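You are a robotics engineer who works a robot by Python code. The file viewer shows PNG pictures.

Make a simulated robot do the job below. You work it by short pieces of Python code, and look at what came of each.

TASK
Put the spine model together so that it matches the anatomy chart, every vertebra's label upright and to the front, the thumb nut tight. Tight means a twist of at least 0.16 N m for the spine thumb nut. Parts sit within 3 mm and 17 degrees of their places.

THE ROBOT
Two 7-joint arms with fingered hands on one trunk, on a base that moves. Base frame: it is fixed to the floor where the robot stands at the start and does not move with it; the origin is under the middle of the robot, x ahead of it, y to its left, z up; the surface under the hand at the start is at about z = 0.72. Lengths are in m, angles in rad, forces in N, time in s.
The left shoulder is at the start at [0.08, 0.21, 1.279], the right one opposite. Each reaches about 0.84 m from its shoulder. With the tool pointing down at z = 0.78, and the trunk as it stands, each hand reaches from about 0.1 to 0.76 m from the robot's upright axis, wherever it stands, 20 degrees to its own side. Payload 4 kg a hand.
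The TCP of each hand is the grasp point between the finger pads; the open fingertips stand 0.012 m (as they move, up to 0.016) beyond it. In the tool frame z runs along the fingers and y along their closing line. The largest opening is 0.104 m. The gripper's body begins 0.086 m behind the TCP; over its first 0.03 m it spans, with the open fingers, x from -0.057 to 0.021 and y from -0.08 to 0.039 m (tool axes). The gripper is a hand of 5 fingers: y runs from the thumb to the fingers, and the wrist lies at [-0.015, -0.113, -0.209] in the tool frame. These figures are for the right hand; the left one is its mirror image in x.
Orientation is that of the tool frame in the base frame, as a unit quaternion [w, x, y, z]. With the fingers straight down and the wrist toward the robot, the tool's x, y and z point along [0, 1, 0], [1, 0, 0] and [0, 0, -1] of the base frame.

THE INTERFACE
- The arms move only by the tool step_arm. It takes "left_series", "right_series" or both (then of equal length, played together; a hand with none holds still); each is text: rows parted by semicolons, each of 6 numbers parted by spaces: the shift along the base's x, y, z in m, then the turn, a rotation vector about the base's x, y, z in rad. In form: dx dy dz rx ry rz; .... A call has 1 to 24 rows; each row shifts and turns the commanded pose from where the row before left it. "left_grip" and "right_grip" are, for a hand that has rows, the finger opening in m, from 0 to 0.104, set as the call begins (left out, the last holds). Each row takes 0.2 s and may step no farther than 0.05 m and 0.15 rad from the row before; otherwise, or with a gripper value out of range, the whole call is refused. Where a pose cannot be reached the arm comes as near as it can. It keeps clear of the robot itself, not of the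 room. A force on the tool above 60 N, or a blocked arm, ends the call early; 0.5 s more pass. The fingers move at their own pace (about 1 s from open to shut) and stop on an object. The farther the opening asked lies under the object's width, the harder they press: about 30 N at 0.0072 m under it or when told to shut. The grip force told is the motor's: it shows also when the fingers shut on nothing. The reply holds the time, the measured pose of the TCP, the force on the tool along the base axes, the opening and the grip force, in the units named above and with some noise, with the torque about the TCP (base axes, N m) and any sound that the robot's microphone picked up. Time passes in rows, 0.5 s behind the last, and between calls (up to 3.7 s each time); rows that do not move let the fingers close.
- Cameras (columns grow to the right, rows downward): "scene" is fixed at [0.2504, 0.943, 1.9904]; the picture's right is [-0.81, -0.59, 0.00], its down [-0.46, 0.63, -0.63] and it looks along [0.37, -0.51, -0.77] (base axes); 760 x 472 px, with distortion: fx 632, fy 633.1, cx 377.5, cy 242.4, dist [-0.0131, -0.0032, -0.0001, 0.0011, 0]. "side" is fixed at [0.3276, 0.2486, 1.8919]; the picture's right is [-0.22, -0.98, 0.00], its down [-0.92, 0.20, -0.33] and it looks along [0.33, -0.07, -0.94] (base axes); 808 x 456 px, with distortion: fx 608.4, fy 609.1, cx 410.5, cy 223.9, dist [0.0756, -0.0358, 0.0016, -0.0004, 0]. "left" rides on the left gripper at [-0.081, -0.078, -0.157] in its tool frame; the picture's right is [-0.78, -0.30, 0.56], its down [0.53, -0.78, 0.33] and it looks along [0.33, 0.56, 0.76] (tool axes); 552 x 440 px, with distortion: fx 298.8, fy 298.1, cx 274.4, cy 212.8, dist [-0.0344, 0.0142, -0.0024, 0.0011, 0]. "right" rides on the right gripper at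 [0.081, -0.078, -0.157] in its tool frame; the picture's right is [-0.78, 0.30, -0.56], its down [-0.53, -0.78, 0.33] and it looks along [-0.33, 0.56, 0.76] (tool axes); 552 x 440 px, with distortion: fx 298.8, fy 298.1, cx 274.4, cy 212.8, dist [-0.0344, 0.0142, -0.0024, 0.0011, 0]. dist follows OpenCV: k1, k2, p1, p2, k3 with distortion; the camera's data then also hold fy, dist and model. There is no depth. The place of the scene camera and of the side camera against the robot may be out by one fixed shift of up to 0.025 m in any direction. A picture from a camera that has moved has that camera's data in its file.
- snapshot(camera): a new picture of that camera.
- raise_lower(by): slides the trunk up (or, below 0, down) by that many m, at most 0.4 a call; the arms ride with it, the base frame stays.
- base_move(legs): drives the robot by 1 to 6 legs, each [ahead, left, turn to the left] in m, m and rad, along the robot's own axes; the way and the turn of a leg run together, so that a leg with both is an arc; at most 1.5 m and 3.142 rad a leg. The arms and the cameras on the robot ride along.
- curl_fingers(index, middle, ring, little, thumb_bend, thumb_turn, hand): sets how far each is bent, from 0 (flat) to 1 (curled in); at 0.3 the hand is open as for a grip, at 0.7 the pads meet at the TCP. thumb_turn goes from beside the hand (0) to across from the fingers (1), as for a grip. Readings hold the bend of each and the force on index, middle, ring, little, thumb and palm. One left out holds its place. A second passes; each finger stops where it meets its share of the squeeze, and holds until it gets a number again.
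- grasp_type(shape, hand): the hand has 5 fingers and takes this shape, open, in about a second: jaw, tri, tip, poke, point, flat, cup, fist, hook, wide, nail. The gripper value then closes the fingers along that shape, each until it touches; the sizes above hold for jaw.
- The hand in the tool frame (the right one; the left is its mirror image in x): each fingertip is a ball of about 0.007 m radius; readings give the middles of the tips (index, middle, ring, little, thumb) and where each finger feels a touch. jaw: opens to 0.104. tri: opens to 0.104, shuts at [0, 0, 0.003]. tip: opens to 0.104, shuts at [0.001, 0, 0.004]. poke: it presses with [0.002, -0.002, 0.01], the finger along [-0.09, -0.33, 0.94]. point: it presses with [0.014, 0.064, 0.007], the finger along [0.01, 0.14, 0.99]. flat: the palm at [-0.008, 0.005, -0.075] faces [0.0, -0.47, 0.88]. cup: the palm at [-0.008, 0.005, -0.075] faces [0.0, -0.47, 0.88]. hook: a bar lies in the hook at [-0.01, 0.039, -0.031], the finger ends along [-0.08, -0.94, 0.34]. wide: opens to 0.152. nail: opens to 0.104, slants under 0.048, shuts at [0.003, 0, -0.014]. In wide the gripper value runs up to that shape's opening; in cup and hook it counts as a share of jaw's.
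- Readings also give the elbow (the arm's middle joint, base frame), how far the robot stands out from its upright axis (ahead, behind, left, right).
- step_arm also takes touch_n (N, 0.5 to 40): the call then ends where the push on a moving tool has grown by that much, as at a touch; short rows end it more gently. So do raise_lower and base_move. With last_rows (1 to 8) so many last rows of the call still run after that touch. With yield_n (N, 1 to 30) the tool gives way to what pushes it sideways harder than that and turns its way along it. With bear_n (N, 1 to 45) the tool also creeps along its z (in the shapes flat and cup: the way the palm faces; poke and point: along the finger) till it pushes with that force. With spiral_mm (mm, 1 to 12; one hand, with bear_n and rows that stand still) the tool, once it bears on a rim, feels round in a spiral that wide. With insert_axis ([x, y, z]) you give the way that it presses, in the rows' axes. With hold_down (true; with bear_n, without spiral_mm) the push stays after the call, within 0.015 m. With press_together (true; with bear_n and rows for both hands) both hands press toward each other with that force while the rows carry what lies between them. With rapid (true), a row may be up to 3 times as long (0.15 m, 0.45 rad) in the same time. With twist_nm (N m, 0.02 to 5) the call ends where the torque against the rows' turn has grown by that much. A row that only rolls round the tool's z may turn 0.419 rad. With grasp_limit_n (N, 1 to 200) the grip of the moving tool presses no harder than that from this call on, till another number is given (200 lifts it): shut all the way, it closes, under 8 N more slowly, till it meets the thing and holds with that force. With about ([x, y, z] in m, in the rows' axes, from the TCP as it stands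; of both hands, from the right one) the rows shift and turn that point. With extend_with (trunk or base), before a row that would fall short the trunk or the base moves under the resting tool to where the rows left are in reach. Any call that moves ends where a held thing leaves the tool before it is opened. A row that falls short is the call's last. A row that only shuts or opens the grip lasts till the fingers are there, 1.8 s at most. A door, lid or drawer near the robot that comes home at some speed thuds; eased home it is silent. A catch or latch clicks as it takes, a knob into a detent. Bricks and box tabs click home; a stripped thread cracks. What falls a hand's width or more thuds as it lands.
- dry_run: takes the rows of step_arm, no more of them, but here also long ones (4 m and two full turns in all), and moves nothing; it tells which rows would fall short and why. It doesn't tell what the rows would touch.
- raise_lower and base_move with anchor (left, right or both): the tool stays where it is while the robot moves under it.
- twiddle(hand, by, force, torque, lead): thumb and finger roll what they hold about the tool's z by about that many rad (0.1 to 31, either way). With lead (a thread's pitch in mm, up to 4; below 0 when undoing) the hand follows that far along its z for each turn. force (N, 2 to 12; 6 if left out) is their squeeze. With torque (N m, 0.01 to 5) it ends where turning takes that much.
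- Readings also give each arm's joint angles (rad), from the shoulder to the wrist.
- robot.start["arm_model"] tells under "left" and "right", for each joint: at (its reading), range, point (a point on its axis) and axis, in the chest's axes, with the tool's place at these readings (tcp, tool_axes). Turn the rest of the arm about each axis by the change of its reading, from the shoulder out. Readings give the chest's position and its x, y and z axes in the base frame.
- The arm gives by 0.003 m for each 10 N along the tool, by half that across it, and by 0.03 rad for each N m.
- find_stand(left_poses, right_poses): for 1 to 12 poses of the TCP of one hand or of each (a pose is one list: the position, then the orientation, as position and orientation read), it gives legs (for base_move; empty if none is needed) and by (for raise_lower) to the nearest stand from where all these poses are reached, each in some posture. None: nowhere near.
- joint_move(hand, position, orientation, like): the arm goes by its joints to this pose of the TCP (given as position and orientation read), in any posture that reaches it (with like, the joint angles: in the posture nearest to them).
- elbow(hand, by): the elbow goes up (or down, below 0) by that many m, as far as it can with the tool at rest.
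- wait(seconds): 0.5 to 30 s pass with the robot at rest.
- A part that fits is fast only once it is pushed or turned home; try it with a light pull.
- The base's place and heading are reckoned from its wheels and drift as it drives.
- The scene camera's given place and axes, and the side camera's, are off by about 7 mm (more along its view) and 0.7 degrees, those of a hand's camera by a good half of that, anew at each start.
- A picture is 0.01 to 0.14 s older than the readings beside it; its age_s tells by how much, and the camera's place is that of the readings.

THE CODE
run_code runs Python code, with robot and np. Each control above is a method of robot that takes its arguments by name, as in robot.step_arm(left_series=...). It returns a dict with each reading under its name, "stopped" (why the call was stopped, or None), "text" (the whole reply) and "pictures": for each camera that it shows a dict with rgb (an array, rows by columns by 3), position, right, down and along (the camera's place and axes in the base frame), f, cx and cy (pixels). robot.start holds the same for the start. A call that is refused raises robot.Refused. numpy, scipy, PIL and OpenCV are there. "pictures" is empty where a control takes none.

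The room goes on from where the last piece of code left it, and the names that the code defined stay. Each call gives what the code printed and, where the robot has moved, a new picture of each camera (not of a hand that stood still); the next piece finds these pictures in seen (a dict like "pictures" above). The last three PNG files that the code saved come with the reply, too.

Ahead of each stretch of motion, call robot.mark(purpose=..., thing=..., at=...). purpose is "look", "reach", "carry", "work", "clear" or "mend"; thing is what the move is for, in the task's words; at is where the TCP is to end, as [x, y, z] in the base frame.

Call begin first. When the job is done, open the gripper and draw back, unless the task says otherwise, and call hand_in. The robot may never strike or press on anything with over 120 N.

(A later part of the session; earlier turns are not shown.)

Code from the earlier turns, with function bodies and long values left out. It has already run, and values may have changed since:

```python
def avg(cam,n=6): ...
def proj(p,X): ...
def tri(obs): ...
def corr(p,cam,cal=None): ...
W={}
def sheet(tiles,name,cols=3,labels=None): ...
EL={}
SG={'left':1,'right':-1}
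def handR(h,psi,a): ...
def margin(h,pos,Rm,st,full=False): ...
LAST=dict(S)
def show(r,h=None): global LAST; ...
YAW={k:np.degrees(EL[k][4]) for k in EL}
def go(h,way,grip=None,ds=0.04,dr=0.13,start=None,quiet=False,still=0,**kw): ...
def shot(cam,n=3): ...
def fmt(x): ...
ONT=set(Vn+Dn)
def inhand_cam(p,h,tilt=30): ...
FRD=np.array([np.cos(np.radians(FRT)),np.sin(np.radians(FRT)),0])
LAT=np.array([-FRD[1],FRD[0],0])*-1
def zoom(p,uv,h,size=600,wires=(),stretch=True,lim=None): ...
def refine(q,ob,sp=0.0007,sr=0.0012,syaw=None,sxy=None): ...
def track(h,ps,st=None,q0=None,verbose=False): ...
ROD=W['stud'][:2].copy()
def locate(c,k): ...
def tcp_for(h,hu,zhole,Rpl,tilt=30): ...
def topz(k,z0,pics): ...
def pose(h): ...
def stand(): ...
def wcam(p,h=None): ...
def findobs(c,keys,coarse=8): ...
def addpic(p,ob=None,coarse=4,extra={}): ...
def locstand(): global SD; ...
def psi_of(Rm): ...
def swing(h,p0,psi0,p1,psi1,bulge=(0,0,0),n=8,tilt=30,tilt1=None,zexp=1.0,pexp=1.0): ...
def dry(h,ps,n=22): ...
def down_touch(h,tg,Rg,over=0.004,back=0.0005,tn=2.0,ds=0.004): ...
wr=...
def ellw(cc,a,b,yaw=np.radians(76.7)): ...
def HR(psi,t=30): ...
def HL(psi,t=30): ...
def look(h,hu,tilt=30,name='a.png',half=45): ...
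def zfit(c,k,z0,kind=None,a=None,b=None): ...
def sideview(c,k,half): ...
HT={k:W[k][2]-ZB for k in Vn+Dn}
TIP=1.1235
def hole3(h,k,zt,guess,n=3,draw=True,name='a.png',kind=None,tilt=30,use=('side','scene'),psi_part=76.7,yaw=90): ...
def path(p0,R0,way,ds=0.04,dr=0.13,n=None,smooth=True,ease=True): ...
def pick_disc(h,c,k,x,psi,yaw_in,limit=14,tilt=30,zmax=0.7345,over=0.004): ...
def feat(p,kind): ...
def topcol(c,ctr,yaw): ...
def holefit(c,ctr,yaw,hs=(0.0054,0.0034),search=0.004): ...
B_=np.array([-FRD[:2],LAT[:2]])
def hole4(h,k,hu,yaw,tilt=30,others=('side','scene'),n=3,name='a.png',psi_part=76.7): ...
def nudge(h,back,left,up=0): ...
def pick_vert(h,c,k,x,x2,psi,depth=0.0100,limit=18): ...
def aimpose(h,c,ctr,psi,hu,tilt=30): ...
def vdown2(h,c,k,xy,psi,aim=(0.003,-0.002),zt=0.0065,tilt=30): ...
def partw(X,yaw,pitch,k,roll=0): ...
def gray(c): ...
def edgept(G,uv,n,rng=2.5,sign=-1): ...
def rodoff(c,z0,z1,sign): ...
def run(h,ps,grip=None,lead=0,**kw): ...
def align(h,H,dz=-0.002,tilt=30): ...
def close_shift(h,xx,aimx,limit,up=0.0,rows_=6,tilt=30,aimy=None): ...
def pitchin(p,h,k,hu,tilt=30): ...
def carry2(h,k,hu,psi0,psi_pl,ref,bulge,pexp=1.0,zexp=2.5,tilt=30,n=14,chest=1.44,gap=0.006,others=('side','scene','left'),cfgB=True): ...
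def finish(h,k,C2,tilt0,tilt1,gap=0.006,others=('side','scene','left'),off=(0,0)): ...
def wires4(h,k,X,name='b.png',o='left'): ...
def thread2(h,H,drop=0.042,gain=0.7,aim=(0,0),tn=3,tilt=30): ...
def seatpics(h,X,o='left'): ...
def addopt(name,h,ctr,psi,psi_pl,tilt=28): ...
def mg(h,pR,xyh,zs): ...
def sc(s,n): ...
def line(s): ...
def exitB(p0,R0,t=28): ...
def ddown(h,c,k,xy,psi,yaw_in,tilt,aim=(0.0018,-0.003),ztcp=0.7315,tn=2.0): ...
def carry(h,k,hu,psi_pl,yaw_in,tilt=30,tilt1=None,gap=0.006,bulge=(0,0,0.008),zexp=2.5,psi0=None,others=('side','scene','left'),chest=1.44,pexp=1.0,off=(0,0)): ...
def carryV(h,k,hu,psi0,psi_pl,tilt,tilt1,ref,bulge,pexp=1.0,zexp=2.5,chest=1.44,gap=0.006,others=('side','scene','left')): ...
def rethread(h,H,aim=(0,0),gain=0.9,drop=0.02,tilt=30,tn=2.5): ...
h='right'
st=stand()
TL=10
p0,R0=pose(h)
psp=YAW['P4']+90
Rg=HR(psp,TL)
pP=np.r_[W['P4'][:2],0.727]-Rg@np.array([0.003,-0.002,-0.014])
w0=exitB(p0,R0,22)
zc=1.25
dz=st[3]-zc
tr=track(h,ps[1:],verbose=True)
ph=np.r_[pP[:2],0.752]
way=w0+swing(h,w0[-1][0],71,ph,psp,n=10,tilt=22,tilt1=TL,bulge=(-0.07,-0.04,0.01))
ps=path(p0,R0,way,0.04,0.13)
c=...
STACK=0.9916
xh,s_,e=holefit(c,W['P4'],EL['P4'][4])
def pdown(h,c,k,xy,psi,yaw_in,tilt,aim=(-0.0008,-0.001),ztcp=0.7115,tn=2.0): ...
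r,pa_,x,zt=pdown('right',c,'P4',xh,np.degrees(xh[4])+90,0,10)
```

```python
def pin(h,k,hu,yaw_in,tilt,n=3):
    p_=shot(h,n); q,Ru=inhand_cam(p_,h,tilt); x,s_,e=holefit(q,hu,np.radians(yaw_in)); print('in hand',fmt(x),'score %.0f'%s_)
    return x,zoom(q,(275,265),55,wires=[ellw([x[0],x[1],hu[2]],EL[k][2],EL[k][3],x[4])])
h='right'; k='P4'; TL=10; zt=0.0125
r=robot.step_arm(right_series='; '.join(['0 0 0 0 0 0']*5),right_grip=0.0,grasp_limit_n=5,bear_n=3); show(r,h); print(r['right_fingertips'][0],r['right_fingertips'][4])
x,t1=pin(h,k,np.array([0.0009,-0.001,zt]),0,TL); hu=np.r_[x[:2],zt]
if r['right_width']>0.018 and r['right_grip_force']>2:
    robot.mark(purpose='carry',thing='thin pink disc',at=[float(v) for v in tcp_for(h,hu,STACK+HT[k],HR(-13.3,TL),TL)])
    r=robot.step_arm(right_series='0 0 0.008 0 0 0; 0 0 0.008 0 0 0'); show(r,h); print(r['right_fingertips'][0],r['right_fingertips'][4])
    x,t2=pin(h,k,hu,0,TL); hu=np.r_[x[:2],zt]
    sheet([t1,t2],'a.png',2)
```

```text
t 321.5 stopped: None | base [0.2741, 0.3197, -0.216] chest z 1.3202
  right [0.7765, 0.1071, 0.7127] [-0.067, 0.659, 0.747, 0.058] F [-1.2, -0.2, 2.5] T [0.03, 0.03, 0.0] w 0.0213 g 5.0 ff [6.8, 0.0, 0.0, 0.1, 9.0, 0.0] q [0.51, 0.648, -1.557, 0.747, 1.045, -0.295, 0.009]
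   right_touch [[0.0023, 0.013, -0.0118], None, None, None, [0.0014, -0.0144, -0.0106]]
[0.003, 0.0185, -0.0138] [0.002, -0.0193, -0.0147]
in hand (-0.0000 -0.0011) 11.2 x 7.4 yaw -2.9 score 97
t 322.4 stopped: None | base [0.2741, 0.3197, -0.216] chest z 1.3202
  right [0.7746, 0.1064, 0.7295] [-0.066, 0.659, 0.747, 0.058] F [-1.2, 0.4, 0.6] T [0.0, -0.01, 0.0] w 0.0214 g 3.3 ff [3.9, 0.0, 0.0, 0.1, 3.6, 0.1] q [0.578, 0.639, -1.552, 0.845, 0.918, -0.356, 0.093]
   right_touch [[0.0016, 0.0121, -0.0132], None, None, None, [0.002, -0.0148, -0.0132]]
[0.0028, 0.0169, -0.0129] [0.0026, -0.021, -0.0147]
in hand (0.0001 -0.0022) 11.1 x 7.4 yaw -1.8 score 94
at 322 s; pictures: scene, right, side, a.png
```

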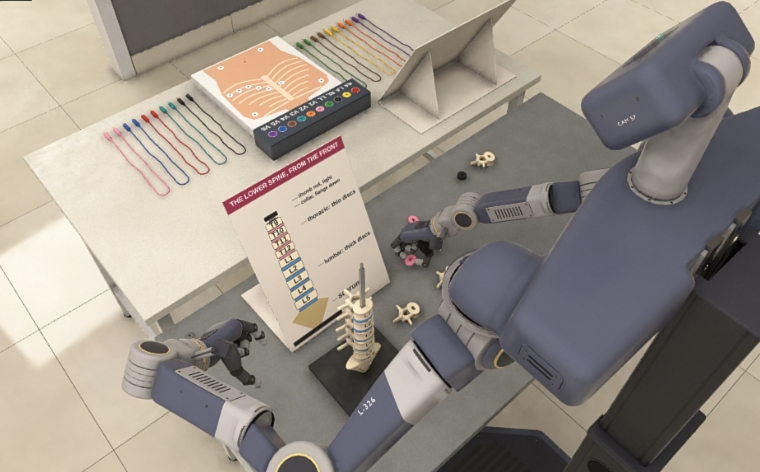

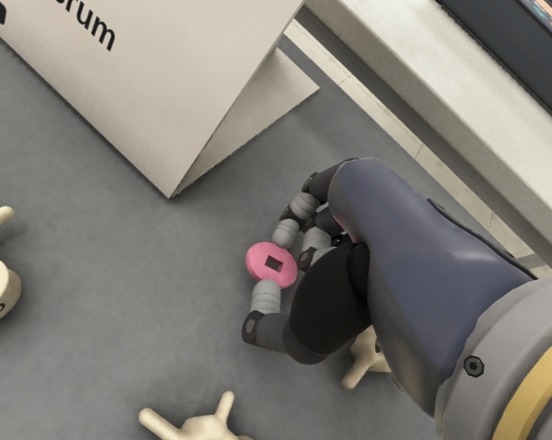

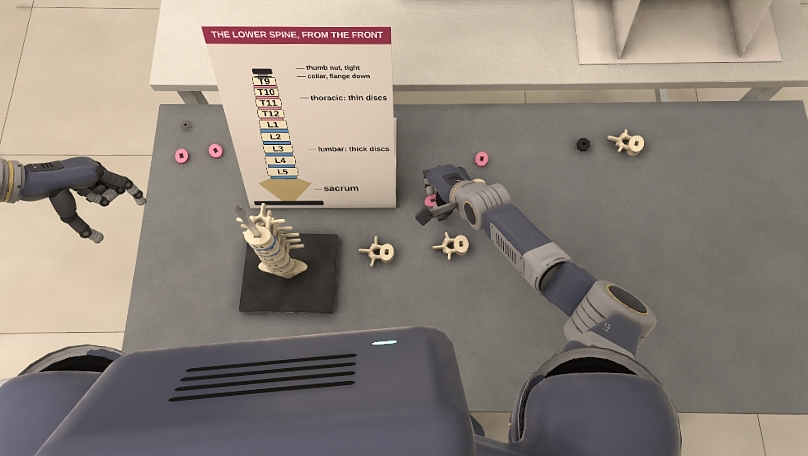

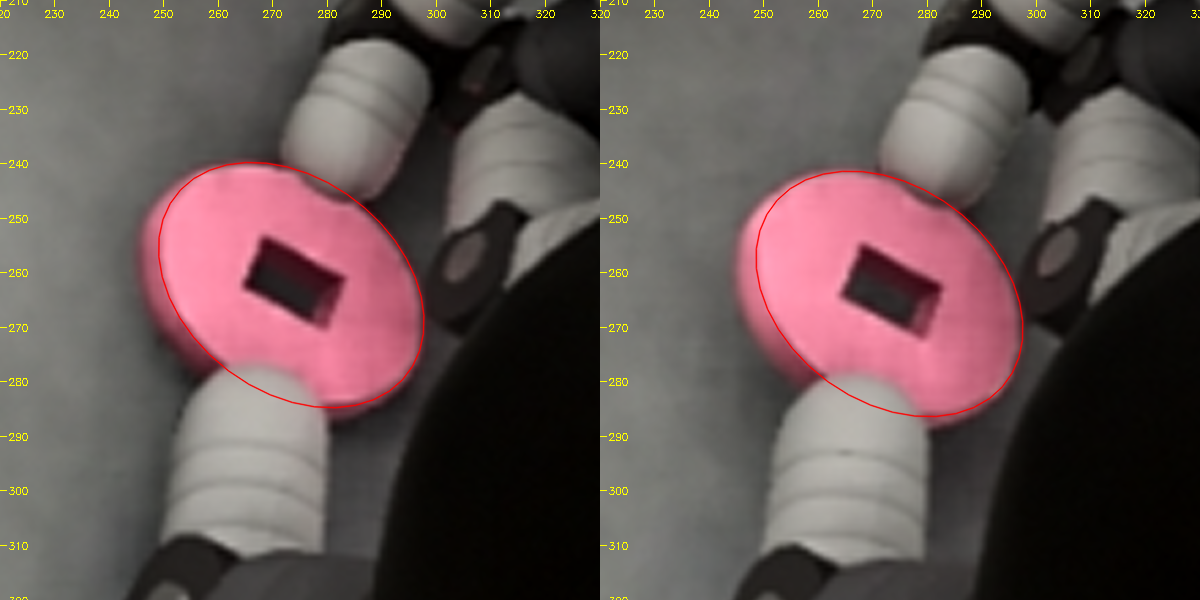

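```python
def carryP(h,k,hu,psi0,psi_pl,yaw_in,tilt,bulge=(0,0,0.008),zexp=2.5,pexp=1.0,gap=0.007,others=('side','scene','left'),chest=1.44,psi_part=76.7):
    if abs(chest-LAST['chest position'][2])>0.005:
        r=robot.raise_lower(by=float(chest-LAST['chest position'][2])); show(r,h)
        if r['stopped']: return None
    x,t=pin(h,k,hu,yaw_in,tilt,2)
    if np.linalg.norm(x[:2]-hu[:2])>0.0016: print('SHIFTED'); sheet([t],'a.png',1); return None
    hu=np.r_[x[:2],hu[2]]; ONT.discard(k); psp=psi_pl-(np.degrees(x[4])-yaw_in)
    pa,Ra=pose(h); pb=tcp_for(h,hu,TIP+gap+HT[k],handR(h,psp,tilt),tilt)
    r=go(h,swing(h,pa,psi0,pb,psp,n=10,zexp=zexp,bulge=bulge,tilt=tilt,pexp=pexp),ds=0.04,dr=0.13)
    if r['stopped']: return None
    return hole4(h,k,hu,yaw_in,tilt=tilt,others=others)
pa,Ra=pose(h); pa=pa+[0,0,1.44-LAST['chest position'][2]]; pb=tcp_for(h,hu,TIP+0.007+HT[k],HR(-11.5,TL),TL)
for bl in [(-0.06,-0.03,0.01),(-0.09,-0.05,0.01)]:
    ps2=path(pa,Ra,swing(h,pa,7,pb,-11.5,n=10,zexp=2.5,bulge=bl,tilt=TL),0.04,0.13); print(len(ps2),track(h,ps2[1:],(*stand()[:3],1.44),verbose=bl[0]==-0.06))
```

```text
[0.768 0.107 0.859] [ 0.61  0.61 -1.51  0.9   0.82 -0.41  0.13] [ 0.4  -0.04  1.19] [0.241 0.049 0.139]
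[0.758 0.113 0.881] [ 0.71  0.59 -1.54  1.05  0.68 -0.5   0.25] [ 0.39 -0.05  1.19] [0.233 0.055 0.161]
[0.743 0.125 0.915] [ 0.84  0.52 -1.55  1.25  0.53 -0.64  0.31] [ 0.36 -0.04  1.18] [0.222 0.071 0.195]
[0.728 0.137 0.948] [ 0.93  0.49 -1.6   1.43  0.43 -0.77  0.4 ] [ 0.34 -0.04  1.18] [0.209 0.093 0.228]
[0.713 0.152 0.98 ] [ 0.99  0.46 -1.64  1.58  0.35 -0.89  0.47] [ 0.33 -0.04  1.17] [0.197 0.117 0.26 ]
[0.699 0.169 1.011] [ 1.01  0.43 -1.65  1.71  0.28 -1.02  0.54] [ 0.33 -0.03  1.17] [0.189 0.143 0.291]
[0.686 0.189 1.041] [ 0.97  0.39 -1.63  1.82  0.2  -1.15  0.61] [ 0.33 -0.02  1.16] [0.184 0.169 0.321]
[0.675 0.213 1.068] [ 0.84  0.35 -1.55  1.91  0.11 -1.28  0.69] [ 0.34 -0.    1.16] [0.18  0.195 0.348]
[0.666 0.242 1.091] [ 0.61  0.37 -1.43  1.95  0.05 -1.41  0.82] [0.36 0.01 1.16] [0.163 0.218 0.371]
[0.661 0.275 1.109] [ 0.36  0.45 -1.34  1.95  0.03 -1.52  1.  ] [0.4  0.01 1.17] [0.131 0.237 0.389]
[0.66  0.311 1.12 ] [ 0.12  0.55 -1.25  1.9   0.02 -1.62  1.17] [0.44 0.03 1.18] [0.098 0.249 0.4  ]
[0.663 0.348 1.126] [-0.08  0.64 -1.19  1.8   0.04 -1.67  1.31] [0.47 0.05 1.2 ] [0.065 0.255 0.406]
[0.671 0.385 1.127] [-0.24  0.74 -1.15  1.67  0.08 -1.68  1.42] [0.5  0.08 1.21] [0.037 0.257 0.407]
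[0.676 0.408 1.126] [-0.34  0.77 -1.1   1.58  0.07 -1.68  1.45] [0.51 0.1  1.22] [0.025 0.255 0.406]
[0.679 0.417 1.125] [-0.38  0.78 -1.07  1.54  0.07 -1.67  1.47] [0.51 0.11 1.22] [0.023 0.255 0.405]
16 ('margin 0.33 jump 0.25', array([-0.38,  0.78, -1.07,  1.54,  0.07, -1.67,  1.47]), 'rod,chart,table', array([0.023, 0.049, 0.139]))
17 ('margin 0.34 jump 0.31', array([ 1.45, -0.7 , -2.23,  1.54, -0.84, -1.34,  0.69]), 'rod,chart,table', array([0.023, 0.051, 0.139]))
at 322 s; pictures: none, as the robot has not moved
```

```python
H=carryP('right','P4',hu,7,-13.3,0,10,bulge=(-0.05,-0.02,0.01))
```

```text
t 324.4 stopped: None | base [0.2741, 0.3197, -0.216] chest z 1.44
  right [0.7752, 0.1064, 0.8488] [-0.067, 0.659, 0.747, 0.058] F [0.1, -0.6, 0.2] T [-0.02, 0.02, 0.01] w 0.0213 g 3.7 ff [4.0, 0.0, 0.0, 0.0, 3.7, 0.0] q [0.579, 0.642, -1.562, 0.843, 0.925, -0.353, 0.093]
   right_touch [[0.0014, 0.012, -0.013], None, None, None, [0.0014, -0.0155, -0.0128]]
in hand (-0.0000 -0.0021) 11.0 x 7.3 yaw -2.5 score 90
t 327.8 stopped: None | base [0.2741, 0.3197, -0.216] chest z 1.4379
  right [0.6807, 0.4185, 1.1255] [-0.055, 0.766, 0.638, 0.066] F [0.2, 0.0, -0.4] T [0.02, 0.03, 0.02] w 0.0219 g 3.2 ff [3.2, 0.1, 0.1, 0.1, 3.4, 0.1] q [-0.372, 0.777, -1.091, 1.564, 0.066, -1.676, 1.459]
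   right_touch [[0.0016, 0.0115, -0.0095], None, None, None, [0.0025, -0.0152, -0.0089]]
in hand (-0.0007 -0.0035) 10.8 x 7.6 yaw -1.2 e0.08 | by hand cam: back,left [-0.2  0. ] z 1.1373 yaw off 1.2 ['P1', 'V3', 'P2']
    side [ 0.5 -0.1] score -8 e9.00
    scene [-2.3  1.9] score 49 e0.21
    left [-0.3  3.1] score 25 e9.00
ALL back,left [-0.2  0.1] z 1.1366
at 328 s; pictures: scene, right, left, side
```

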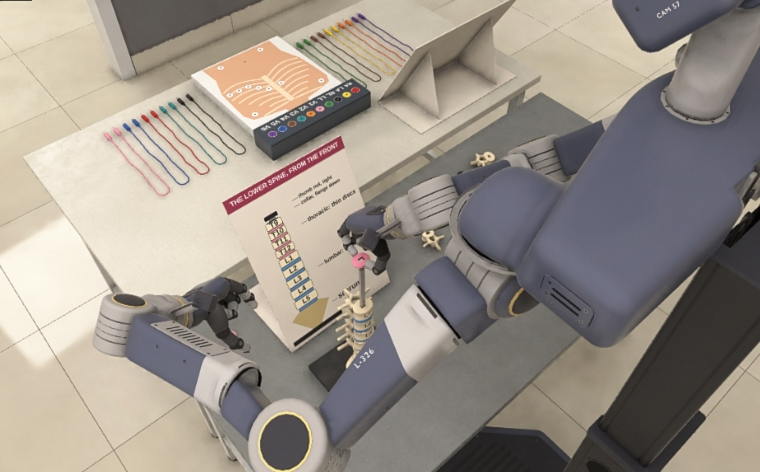

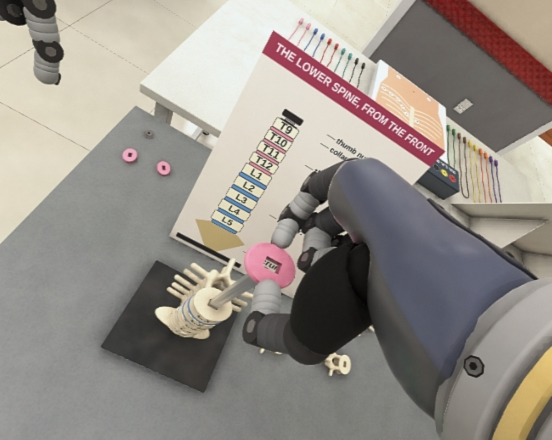

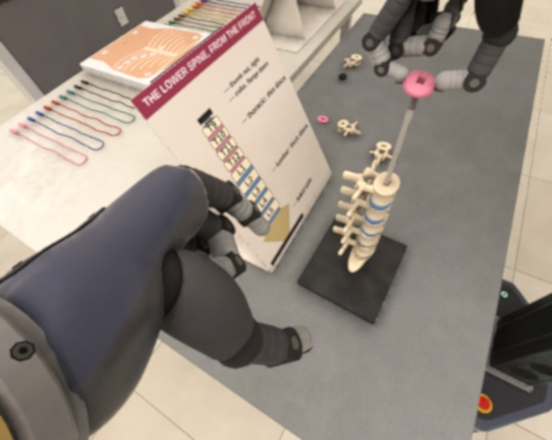

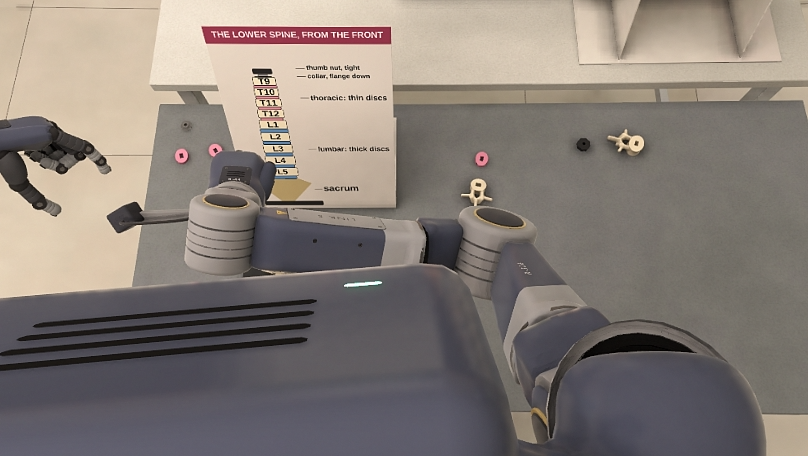

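```python
pr0=shot('right',4); q,Ru=inhand_cam(pr0,'right',10); cl_=wcam(shot('left',6)); cl_,_=refine(cl_,findobs(cl_,ONT,3)); cc_=corr(avg('scene',8),'scene'); X=H['X']
w_=partw(X,76.7,0,'P4')+wr
sheet([zoom(q,(275,265),45,wires=[ellw(H['hu'],EL[k][2],EL[k][3],0)]),zoom(cl_,proj(cl_,X)[0],35),zoom(cc_,proj(cc_,X)[0],20),zoom(q,(275,265),45),zoom(cl_,proj(cl_,X)[0],35,wires=w_),zoom(cc_,proj(cc_,X)[0],20,wires=w_)],'b.png',3)
print(LAST['right_fingertips'])
```

```text
[[0.0032, 0.0174, -0.0143], [-0.009, -0.0035, -0.0547], [-0.0249, -0.0061, -0.0616], [-0.0372, -0.0067, -0.0682], [0.001, -0.0206, -0.015]]
at 328 s; pictures: b.png
```

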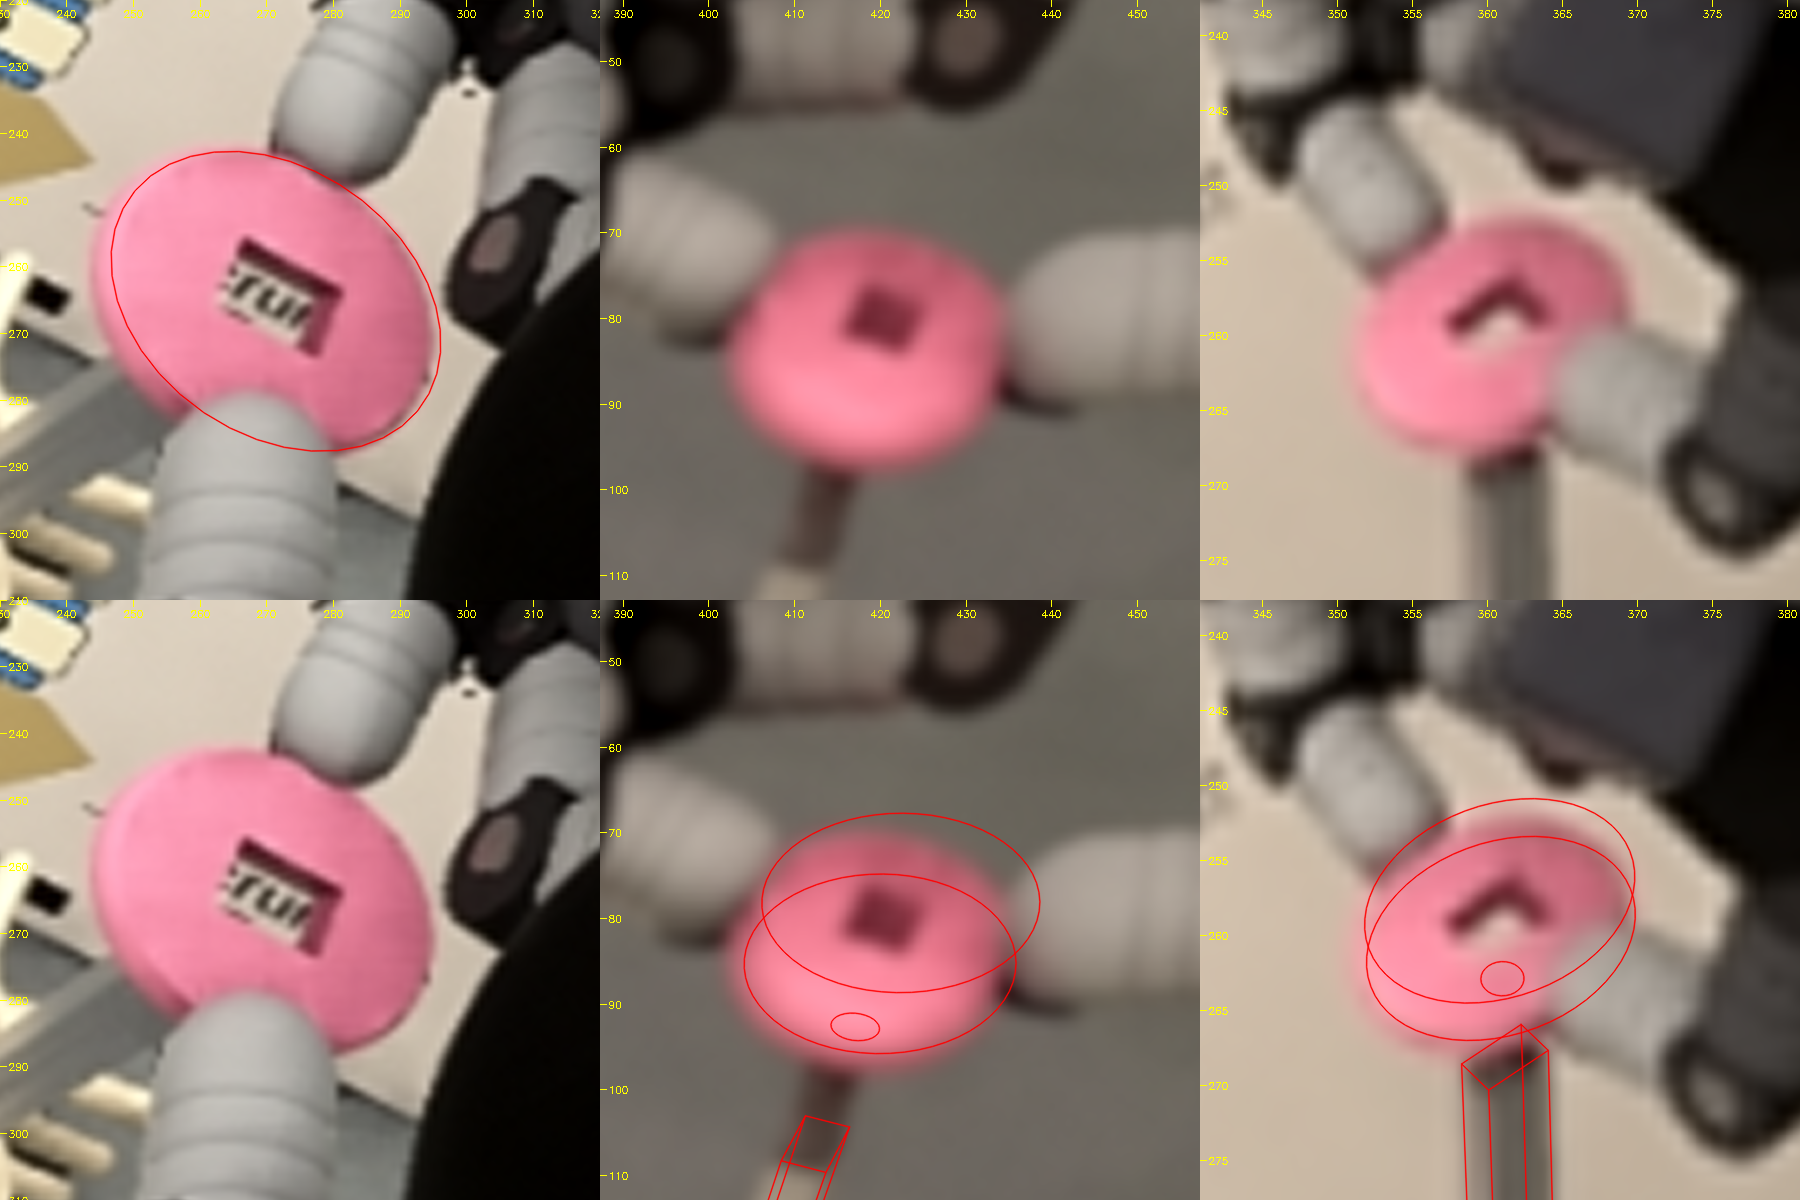

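```python
cr_=wcam(pr0); cr_,_=refine(cr_,findobs(cr_,ONT,3))
print(rodoff(cl_,1.03,1.10,-1),rodoff(cc_,1.03,1.10,1))
X,e=tri([(cr_,np.array([272.0,264.7])),(cl_,np.array([420.3,80.0])),(cc_,np.array([360.6,259.2]))]); print(X,e,(B_@(X[:2]-ROD)*1000).round(1))
H=hole4('right','P4',np.array([0.0003,-0.0025,0.0105]),0,tilt=10,others=('scene','left'))
```

```text
(array([0.9467, 0.3221]), array([-1.04, -1.2 ])) (array([ 0.9995, -0.0322]), array([0.08, 1.28]))
[0.6775 0.4167 1.1335] [array([-1.62,  0.58]), array([-0.04,  0.61]), array([ 0.12, -0.88])] [ 0.8 -0.2]
in hand (-0.0000 -0.0016) 10.9 x 5.9 yaw -1.2 e0.08 | by hand cam: back,left [ 1.6 -0.6] z 1.1353 yaw off 1.2 ['P1', 'V3', 'P2']
    scene [-1.2  0.6] score 48 e0.19
    left [0.4 1. ] score 58 e9.00
ALL back,left [ 0.8 -0.7] z 1.1346
at 328 s; pictures: a.png
```

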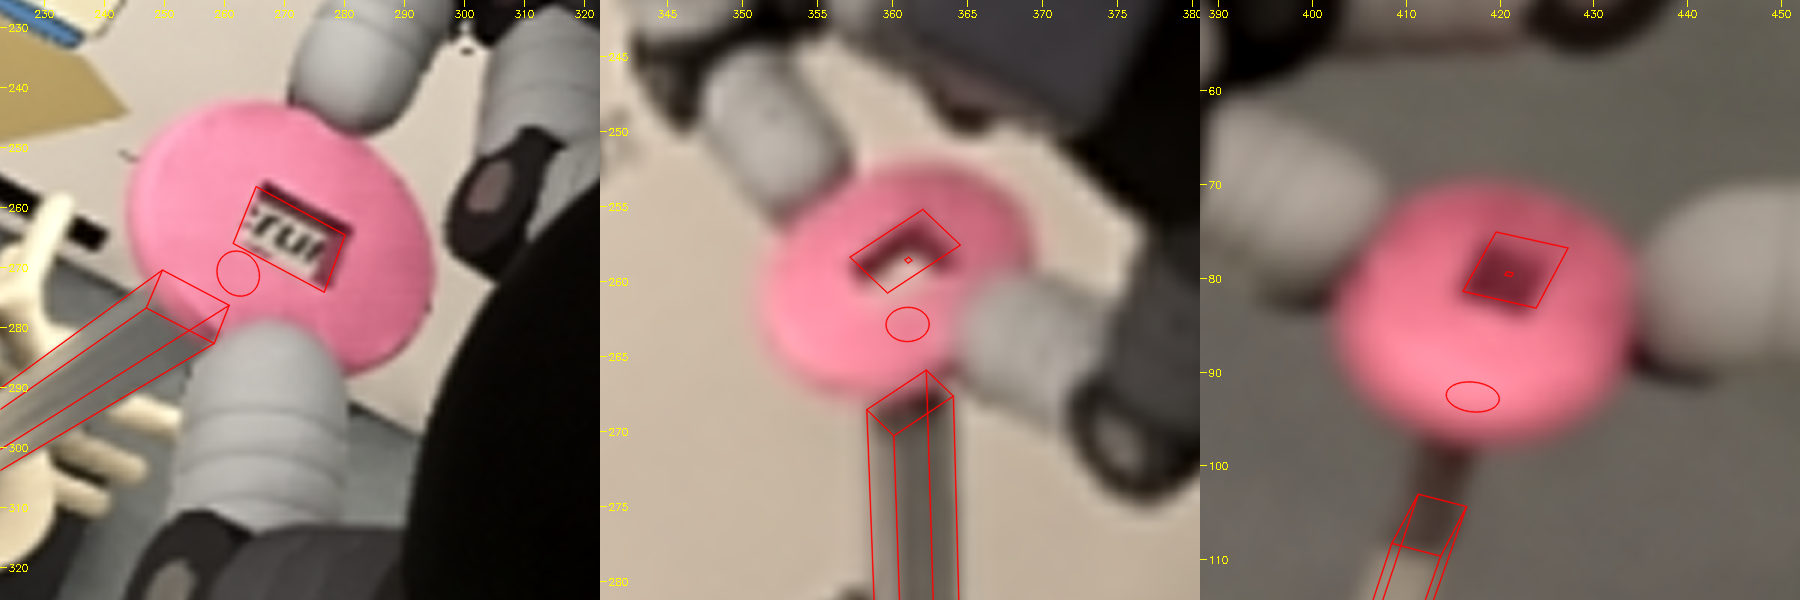

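```python
H['off']=np.array([0.8,-0.3]); H['hu']=np.array([0.0008,-0.0015,0.009])
r,hw=thread2('right',H,aim=(0.1,0),tilt=10,gain=1.0,drop=0.033,tn=2.0)
```

```text
t 330.3 stopped: None | base [0.2741, 0.3197, -0.216] chest z 1.4383
  right [0.6803, 0.418, 1.0922] [-0.055, 0.765, 0.638, 0.067] F [0.9, -1.0, -0.2] T [-0.02, 0.01, 0.0] w 0.0219 g 2.8 ff [3.5, 0.1, 0.1, 0.1, 2.7, 0.0] q [-0.346, 0.723, -1.141, 1.524, 0.03, -1.593, 1.489]
   right_touch [[0.0016, 0.0127, -0.0112], None, None, None, [0.0012, -0.0153, -0.0088]]
down 0.03330000000000011
hole top [0.6773 0.415  1.101 ] back,left mm [ 0.9 -1.9]
at 330 s; pictures: scene, right, side, a.png
```

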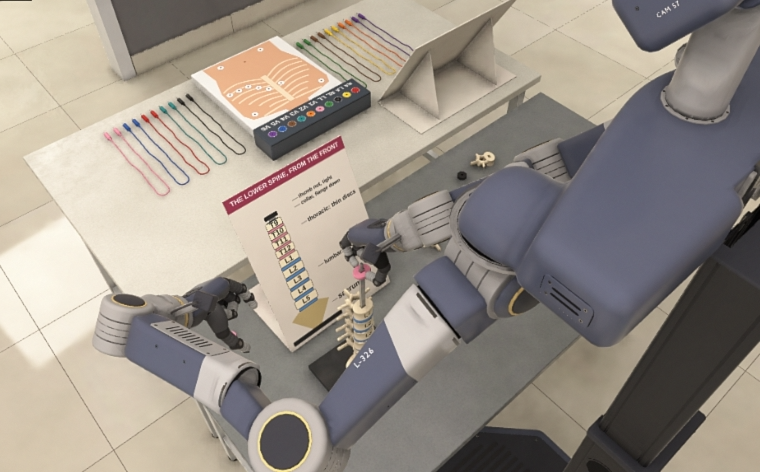

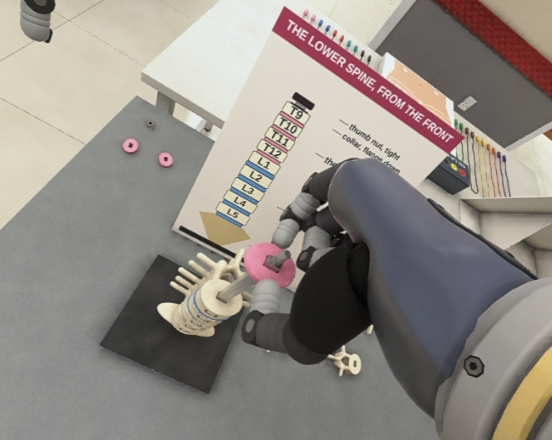

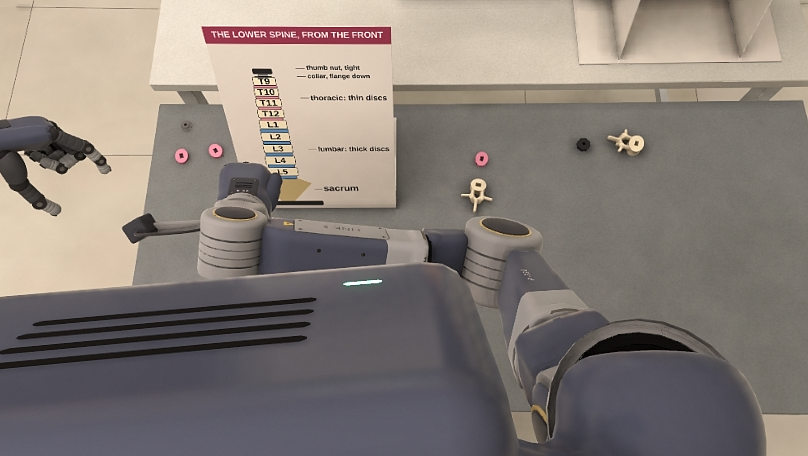

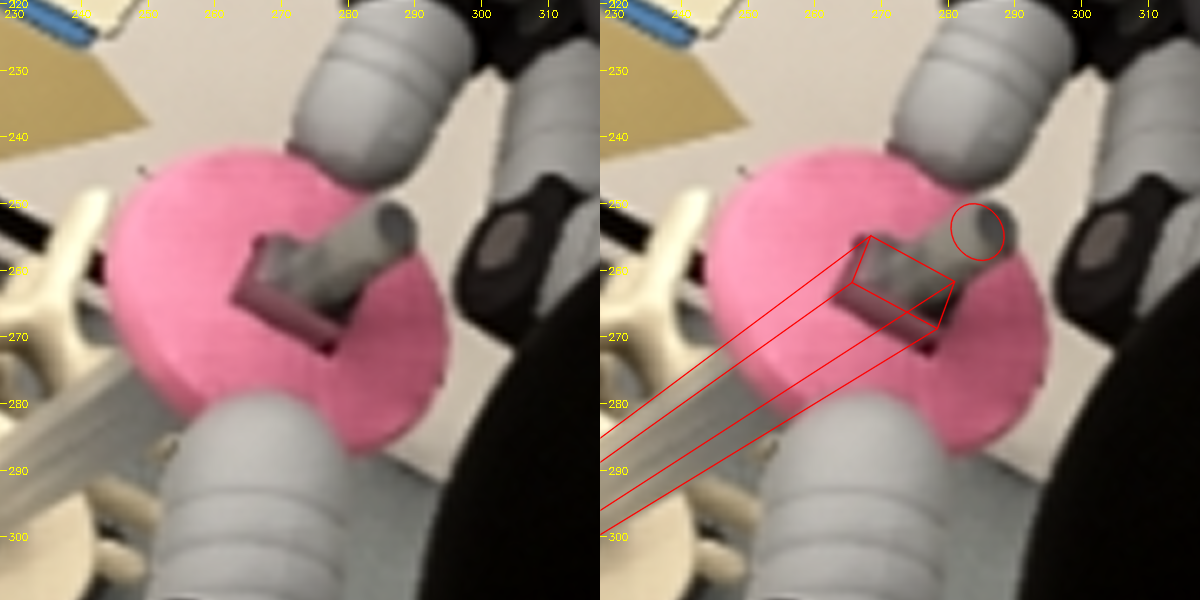

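```python
def lean(h,hu,k,t0,t1,dz,psi):
    p,Rm=pose(h); a=handR(h,90,t0).T@(np.array(hu)-[0,0,HT[k]/2]); piv=p+Rm@a; way=[]
    for s in(0.34,0.67,1):
        R2=Rm@handR(h,0,t0).T@handR(h,0,t0+(t1-t0)*s); way.append((piv+[0,0,dz*s]-R2@a,R2))
    r=go(h,way,ds=0.004,dr=0.05,touch_n=3); return r,handR(h,90,t1)@a+[0,0,HT[k]/2]
r,hu2=lean('right',H['hu'],'P4',10,19,-0.012,-12); TL=19
hw=look('right',hu2,tilt=TL,half=60); print(r['right_fingertips'][0],r['right_fingertips'][4])
cl_=wcam(shot('left',4)); cc_=corr(avg('scene',6),'scene'); sheet([zoom(cl_,proj(cl_,hw)[0]-[0,20],50),zoom(cc_,proj(cc_,hw)[0]-[0,8],28)],'b.png',2)
```

```text
t 331.6 stopped: None | base [0.2741, 0.3197, -0.216] chest z 1.4394
  right [0.6789, 0.4197, 1.0806] [-0.105, 0.758, 0.632, 0.121] F [1.5, 0.5, 1.2] T [0.01, 0.02, 0.01] w 0.0215 g 3.2 ff [3.9, 0.0, 0.1, 0.1, 3.0, 0.1] q [-0.23, 0.604, -1.169, 1.588, -0.033, -1.426, 1.515]
   right_touch [[0.0019, 0.0115, -0.0114], None, None, None, [0.0018, -0.0142, -0.0079]]
hole top [0.6766 0.4152 1.0891] back,left mm [ 0.1 -1.9]
[0.0029, 0.0169, -0.0125] [0.0021, -0.0201, -0.0153]
at 332 s; pictures: scene, right, side, a.png, b.png
```

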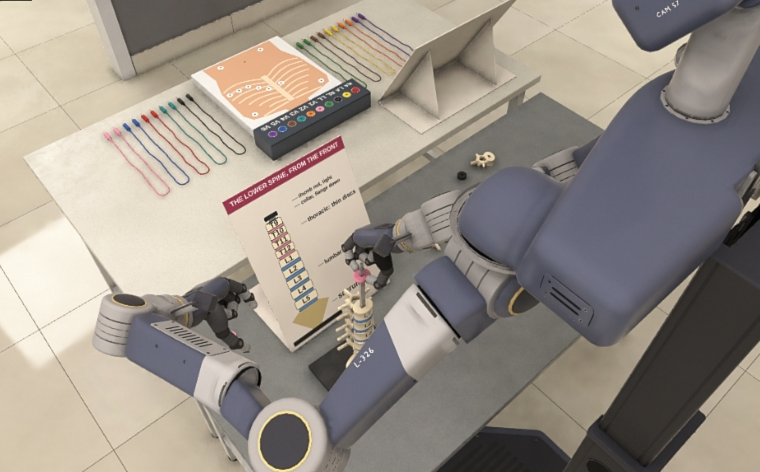

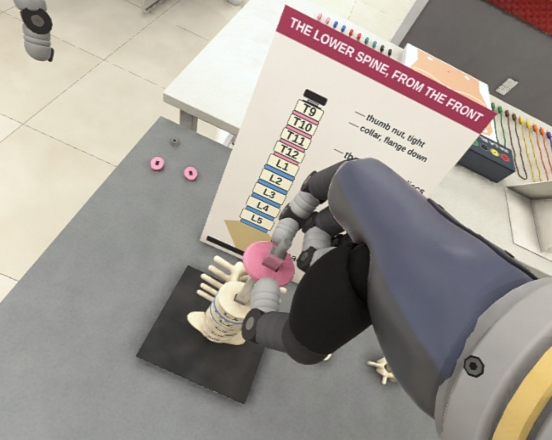

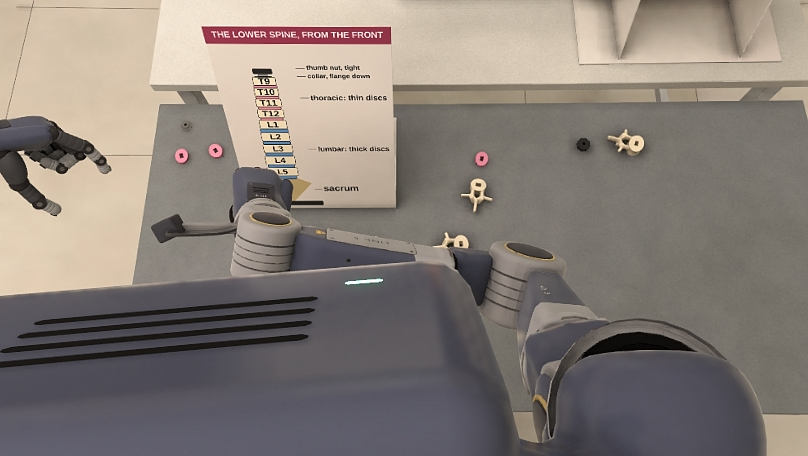

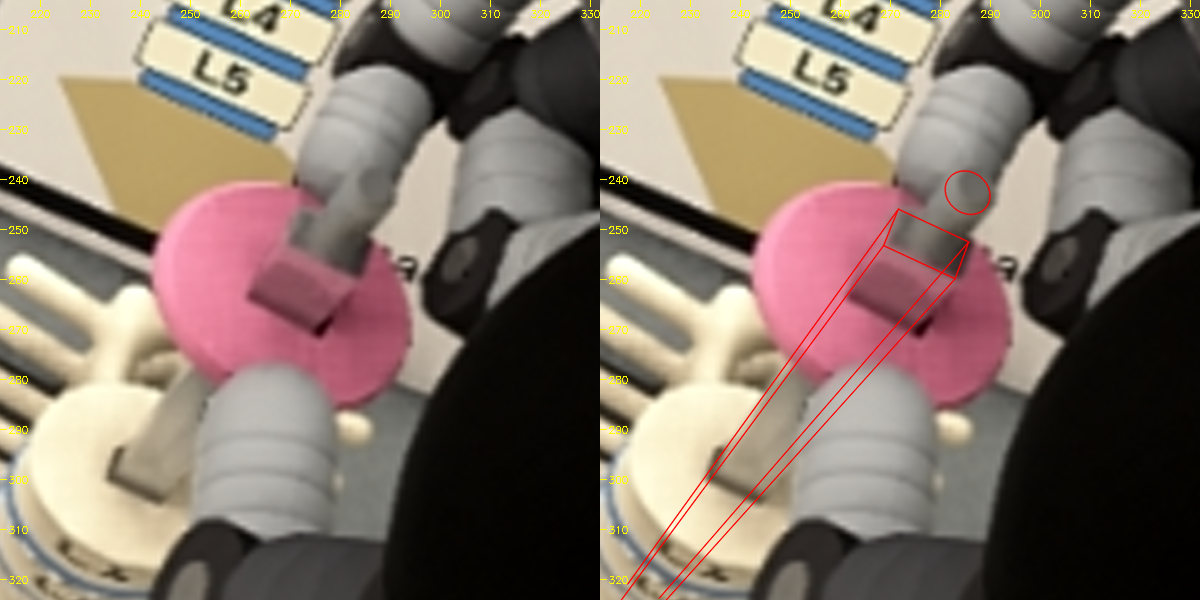

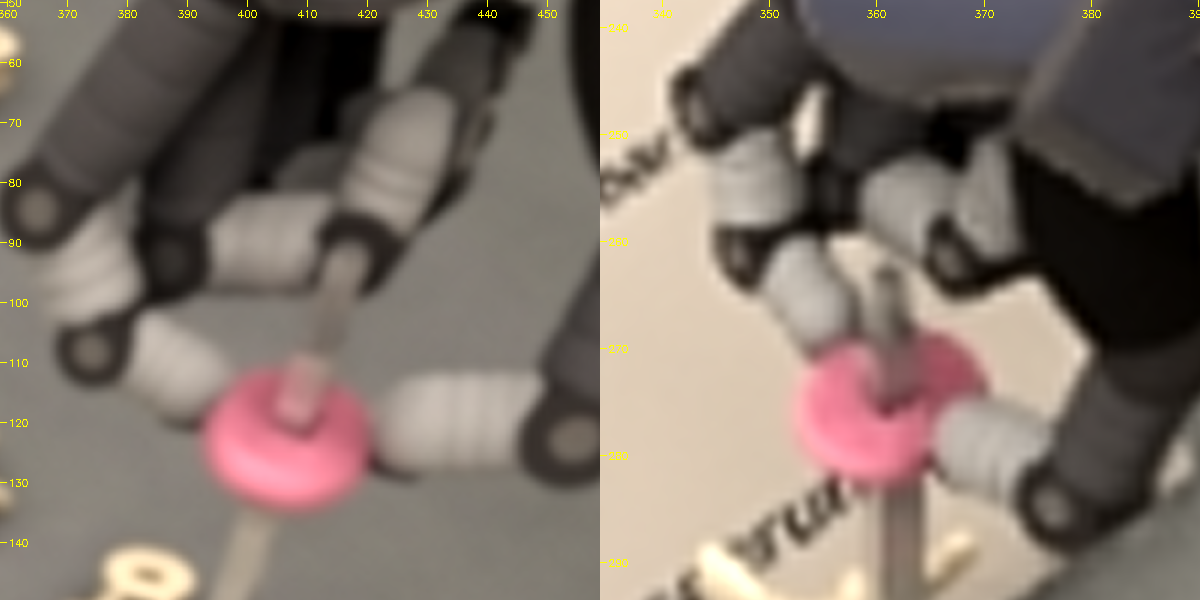

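```python
r=nudge('right',0.9,0); z0=r['right_position'][2]; c0_=r['chest position'][2]
r=robot.raise_lower(by=float(STACK+HT['P4']-hw[2]-0.003),touch_n=3); show(r,'right'); print('disc top at',hw[2]+r['right_position'][2]-z0,'expected',STACK+HT['P4'])
seatpics('right',np.r_[ROD,hw[2]+r['right_position'][2]-z0])
```

```text
t 332.0 stopped: None | base [0.2741, 0.3197, -0.216] chest z 1.4394
  right [0.6791, 0.4196, 1.0803] [-0.105, 0.758, 0.632, 0.121] F [0.9, 0.4, 0.2] T [-0.02, 0.03, -0.04] w 0.0221 g 3.0 ff [3.3, 0.0, 0.0, 0.0, 1.7, 0.0] q [-0.23, 0.604, -1.168, 1.587, -0.033, -1.426, 1.515]
   right_touch [[0.0029, 0.0119, -0.0116], None, None, None, [0.0013, -0.0155, -0.0099]]
t 338.2 stopped: the force on the tool changed by as much as was asked; the commanded pose is now the measured one | base [0.2741, 0.3197, -0.216] chest z 1.3481
  right [0.6792, 0.4195, 0.9907] [-0.105, 0.758, 0.632, 0.124] F [-0.1, -0.6, 0.2] T [0.03, 0.0, 0.0] w 0.0219 g 2.9 ff [3.4, 0.1, 0.0, 0.0, 3.5, 0.0] q [-0.223, 0.609, -1.175, 1.592, -0.031, -1.424, 1.518]
   right_touch [[0.0034, 0.0114, -0.0124], None, None, None, [0.0012, -0.0151, -0.0089]]
disc top at 0.9995493617618945 expected 0.9985921411405462
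at 338 s; pictures: scene, right, left, side, a.png
```

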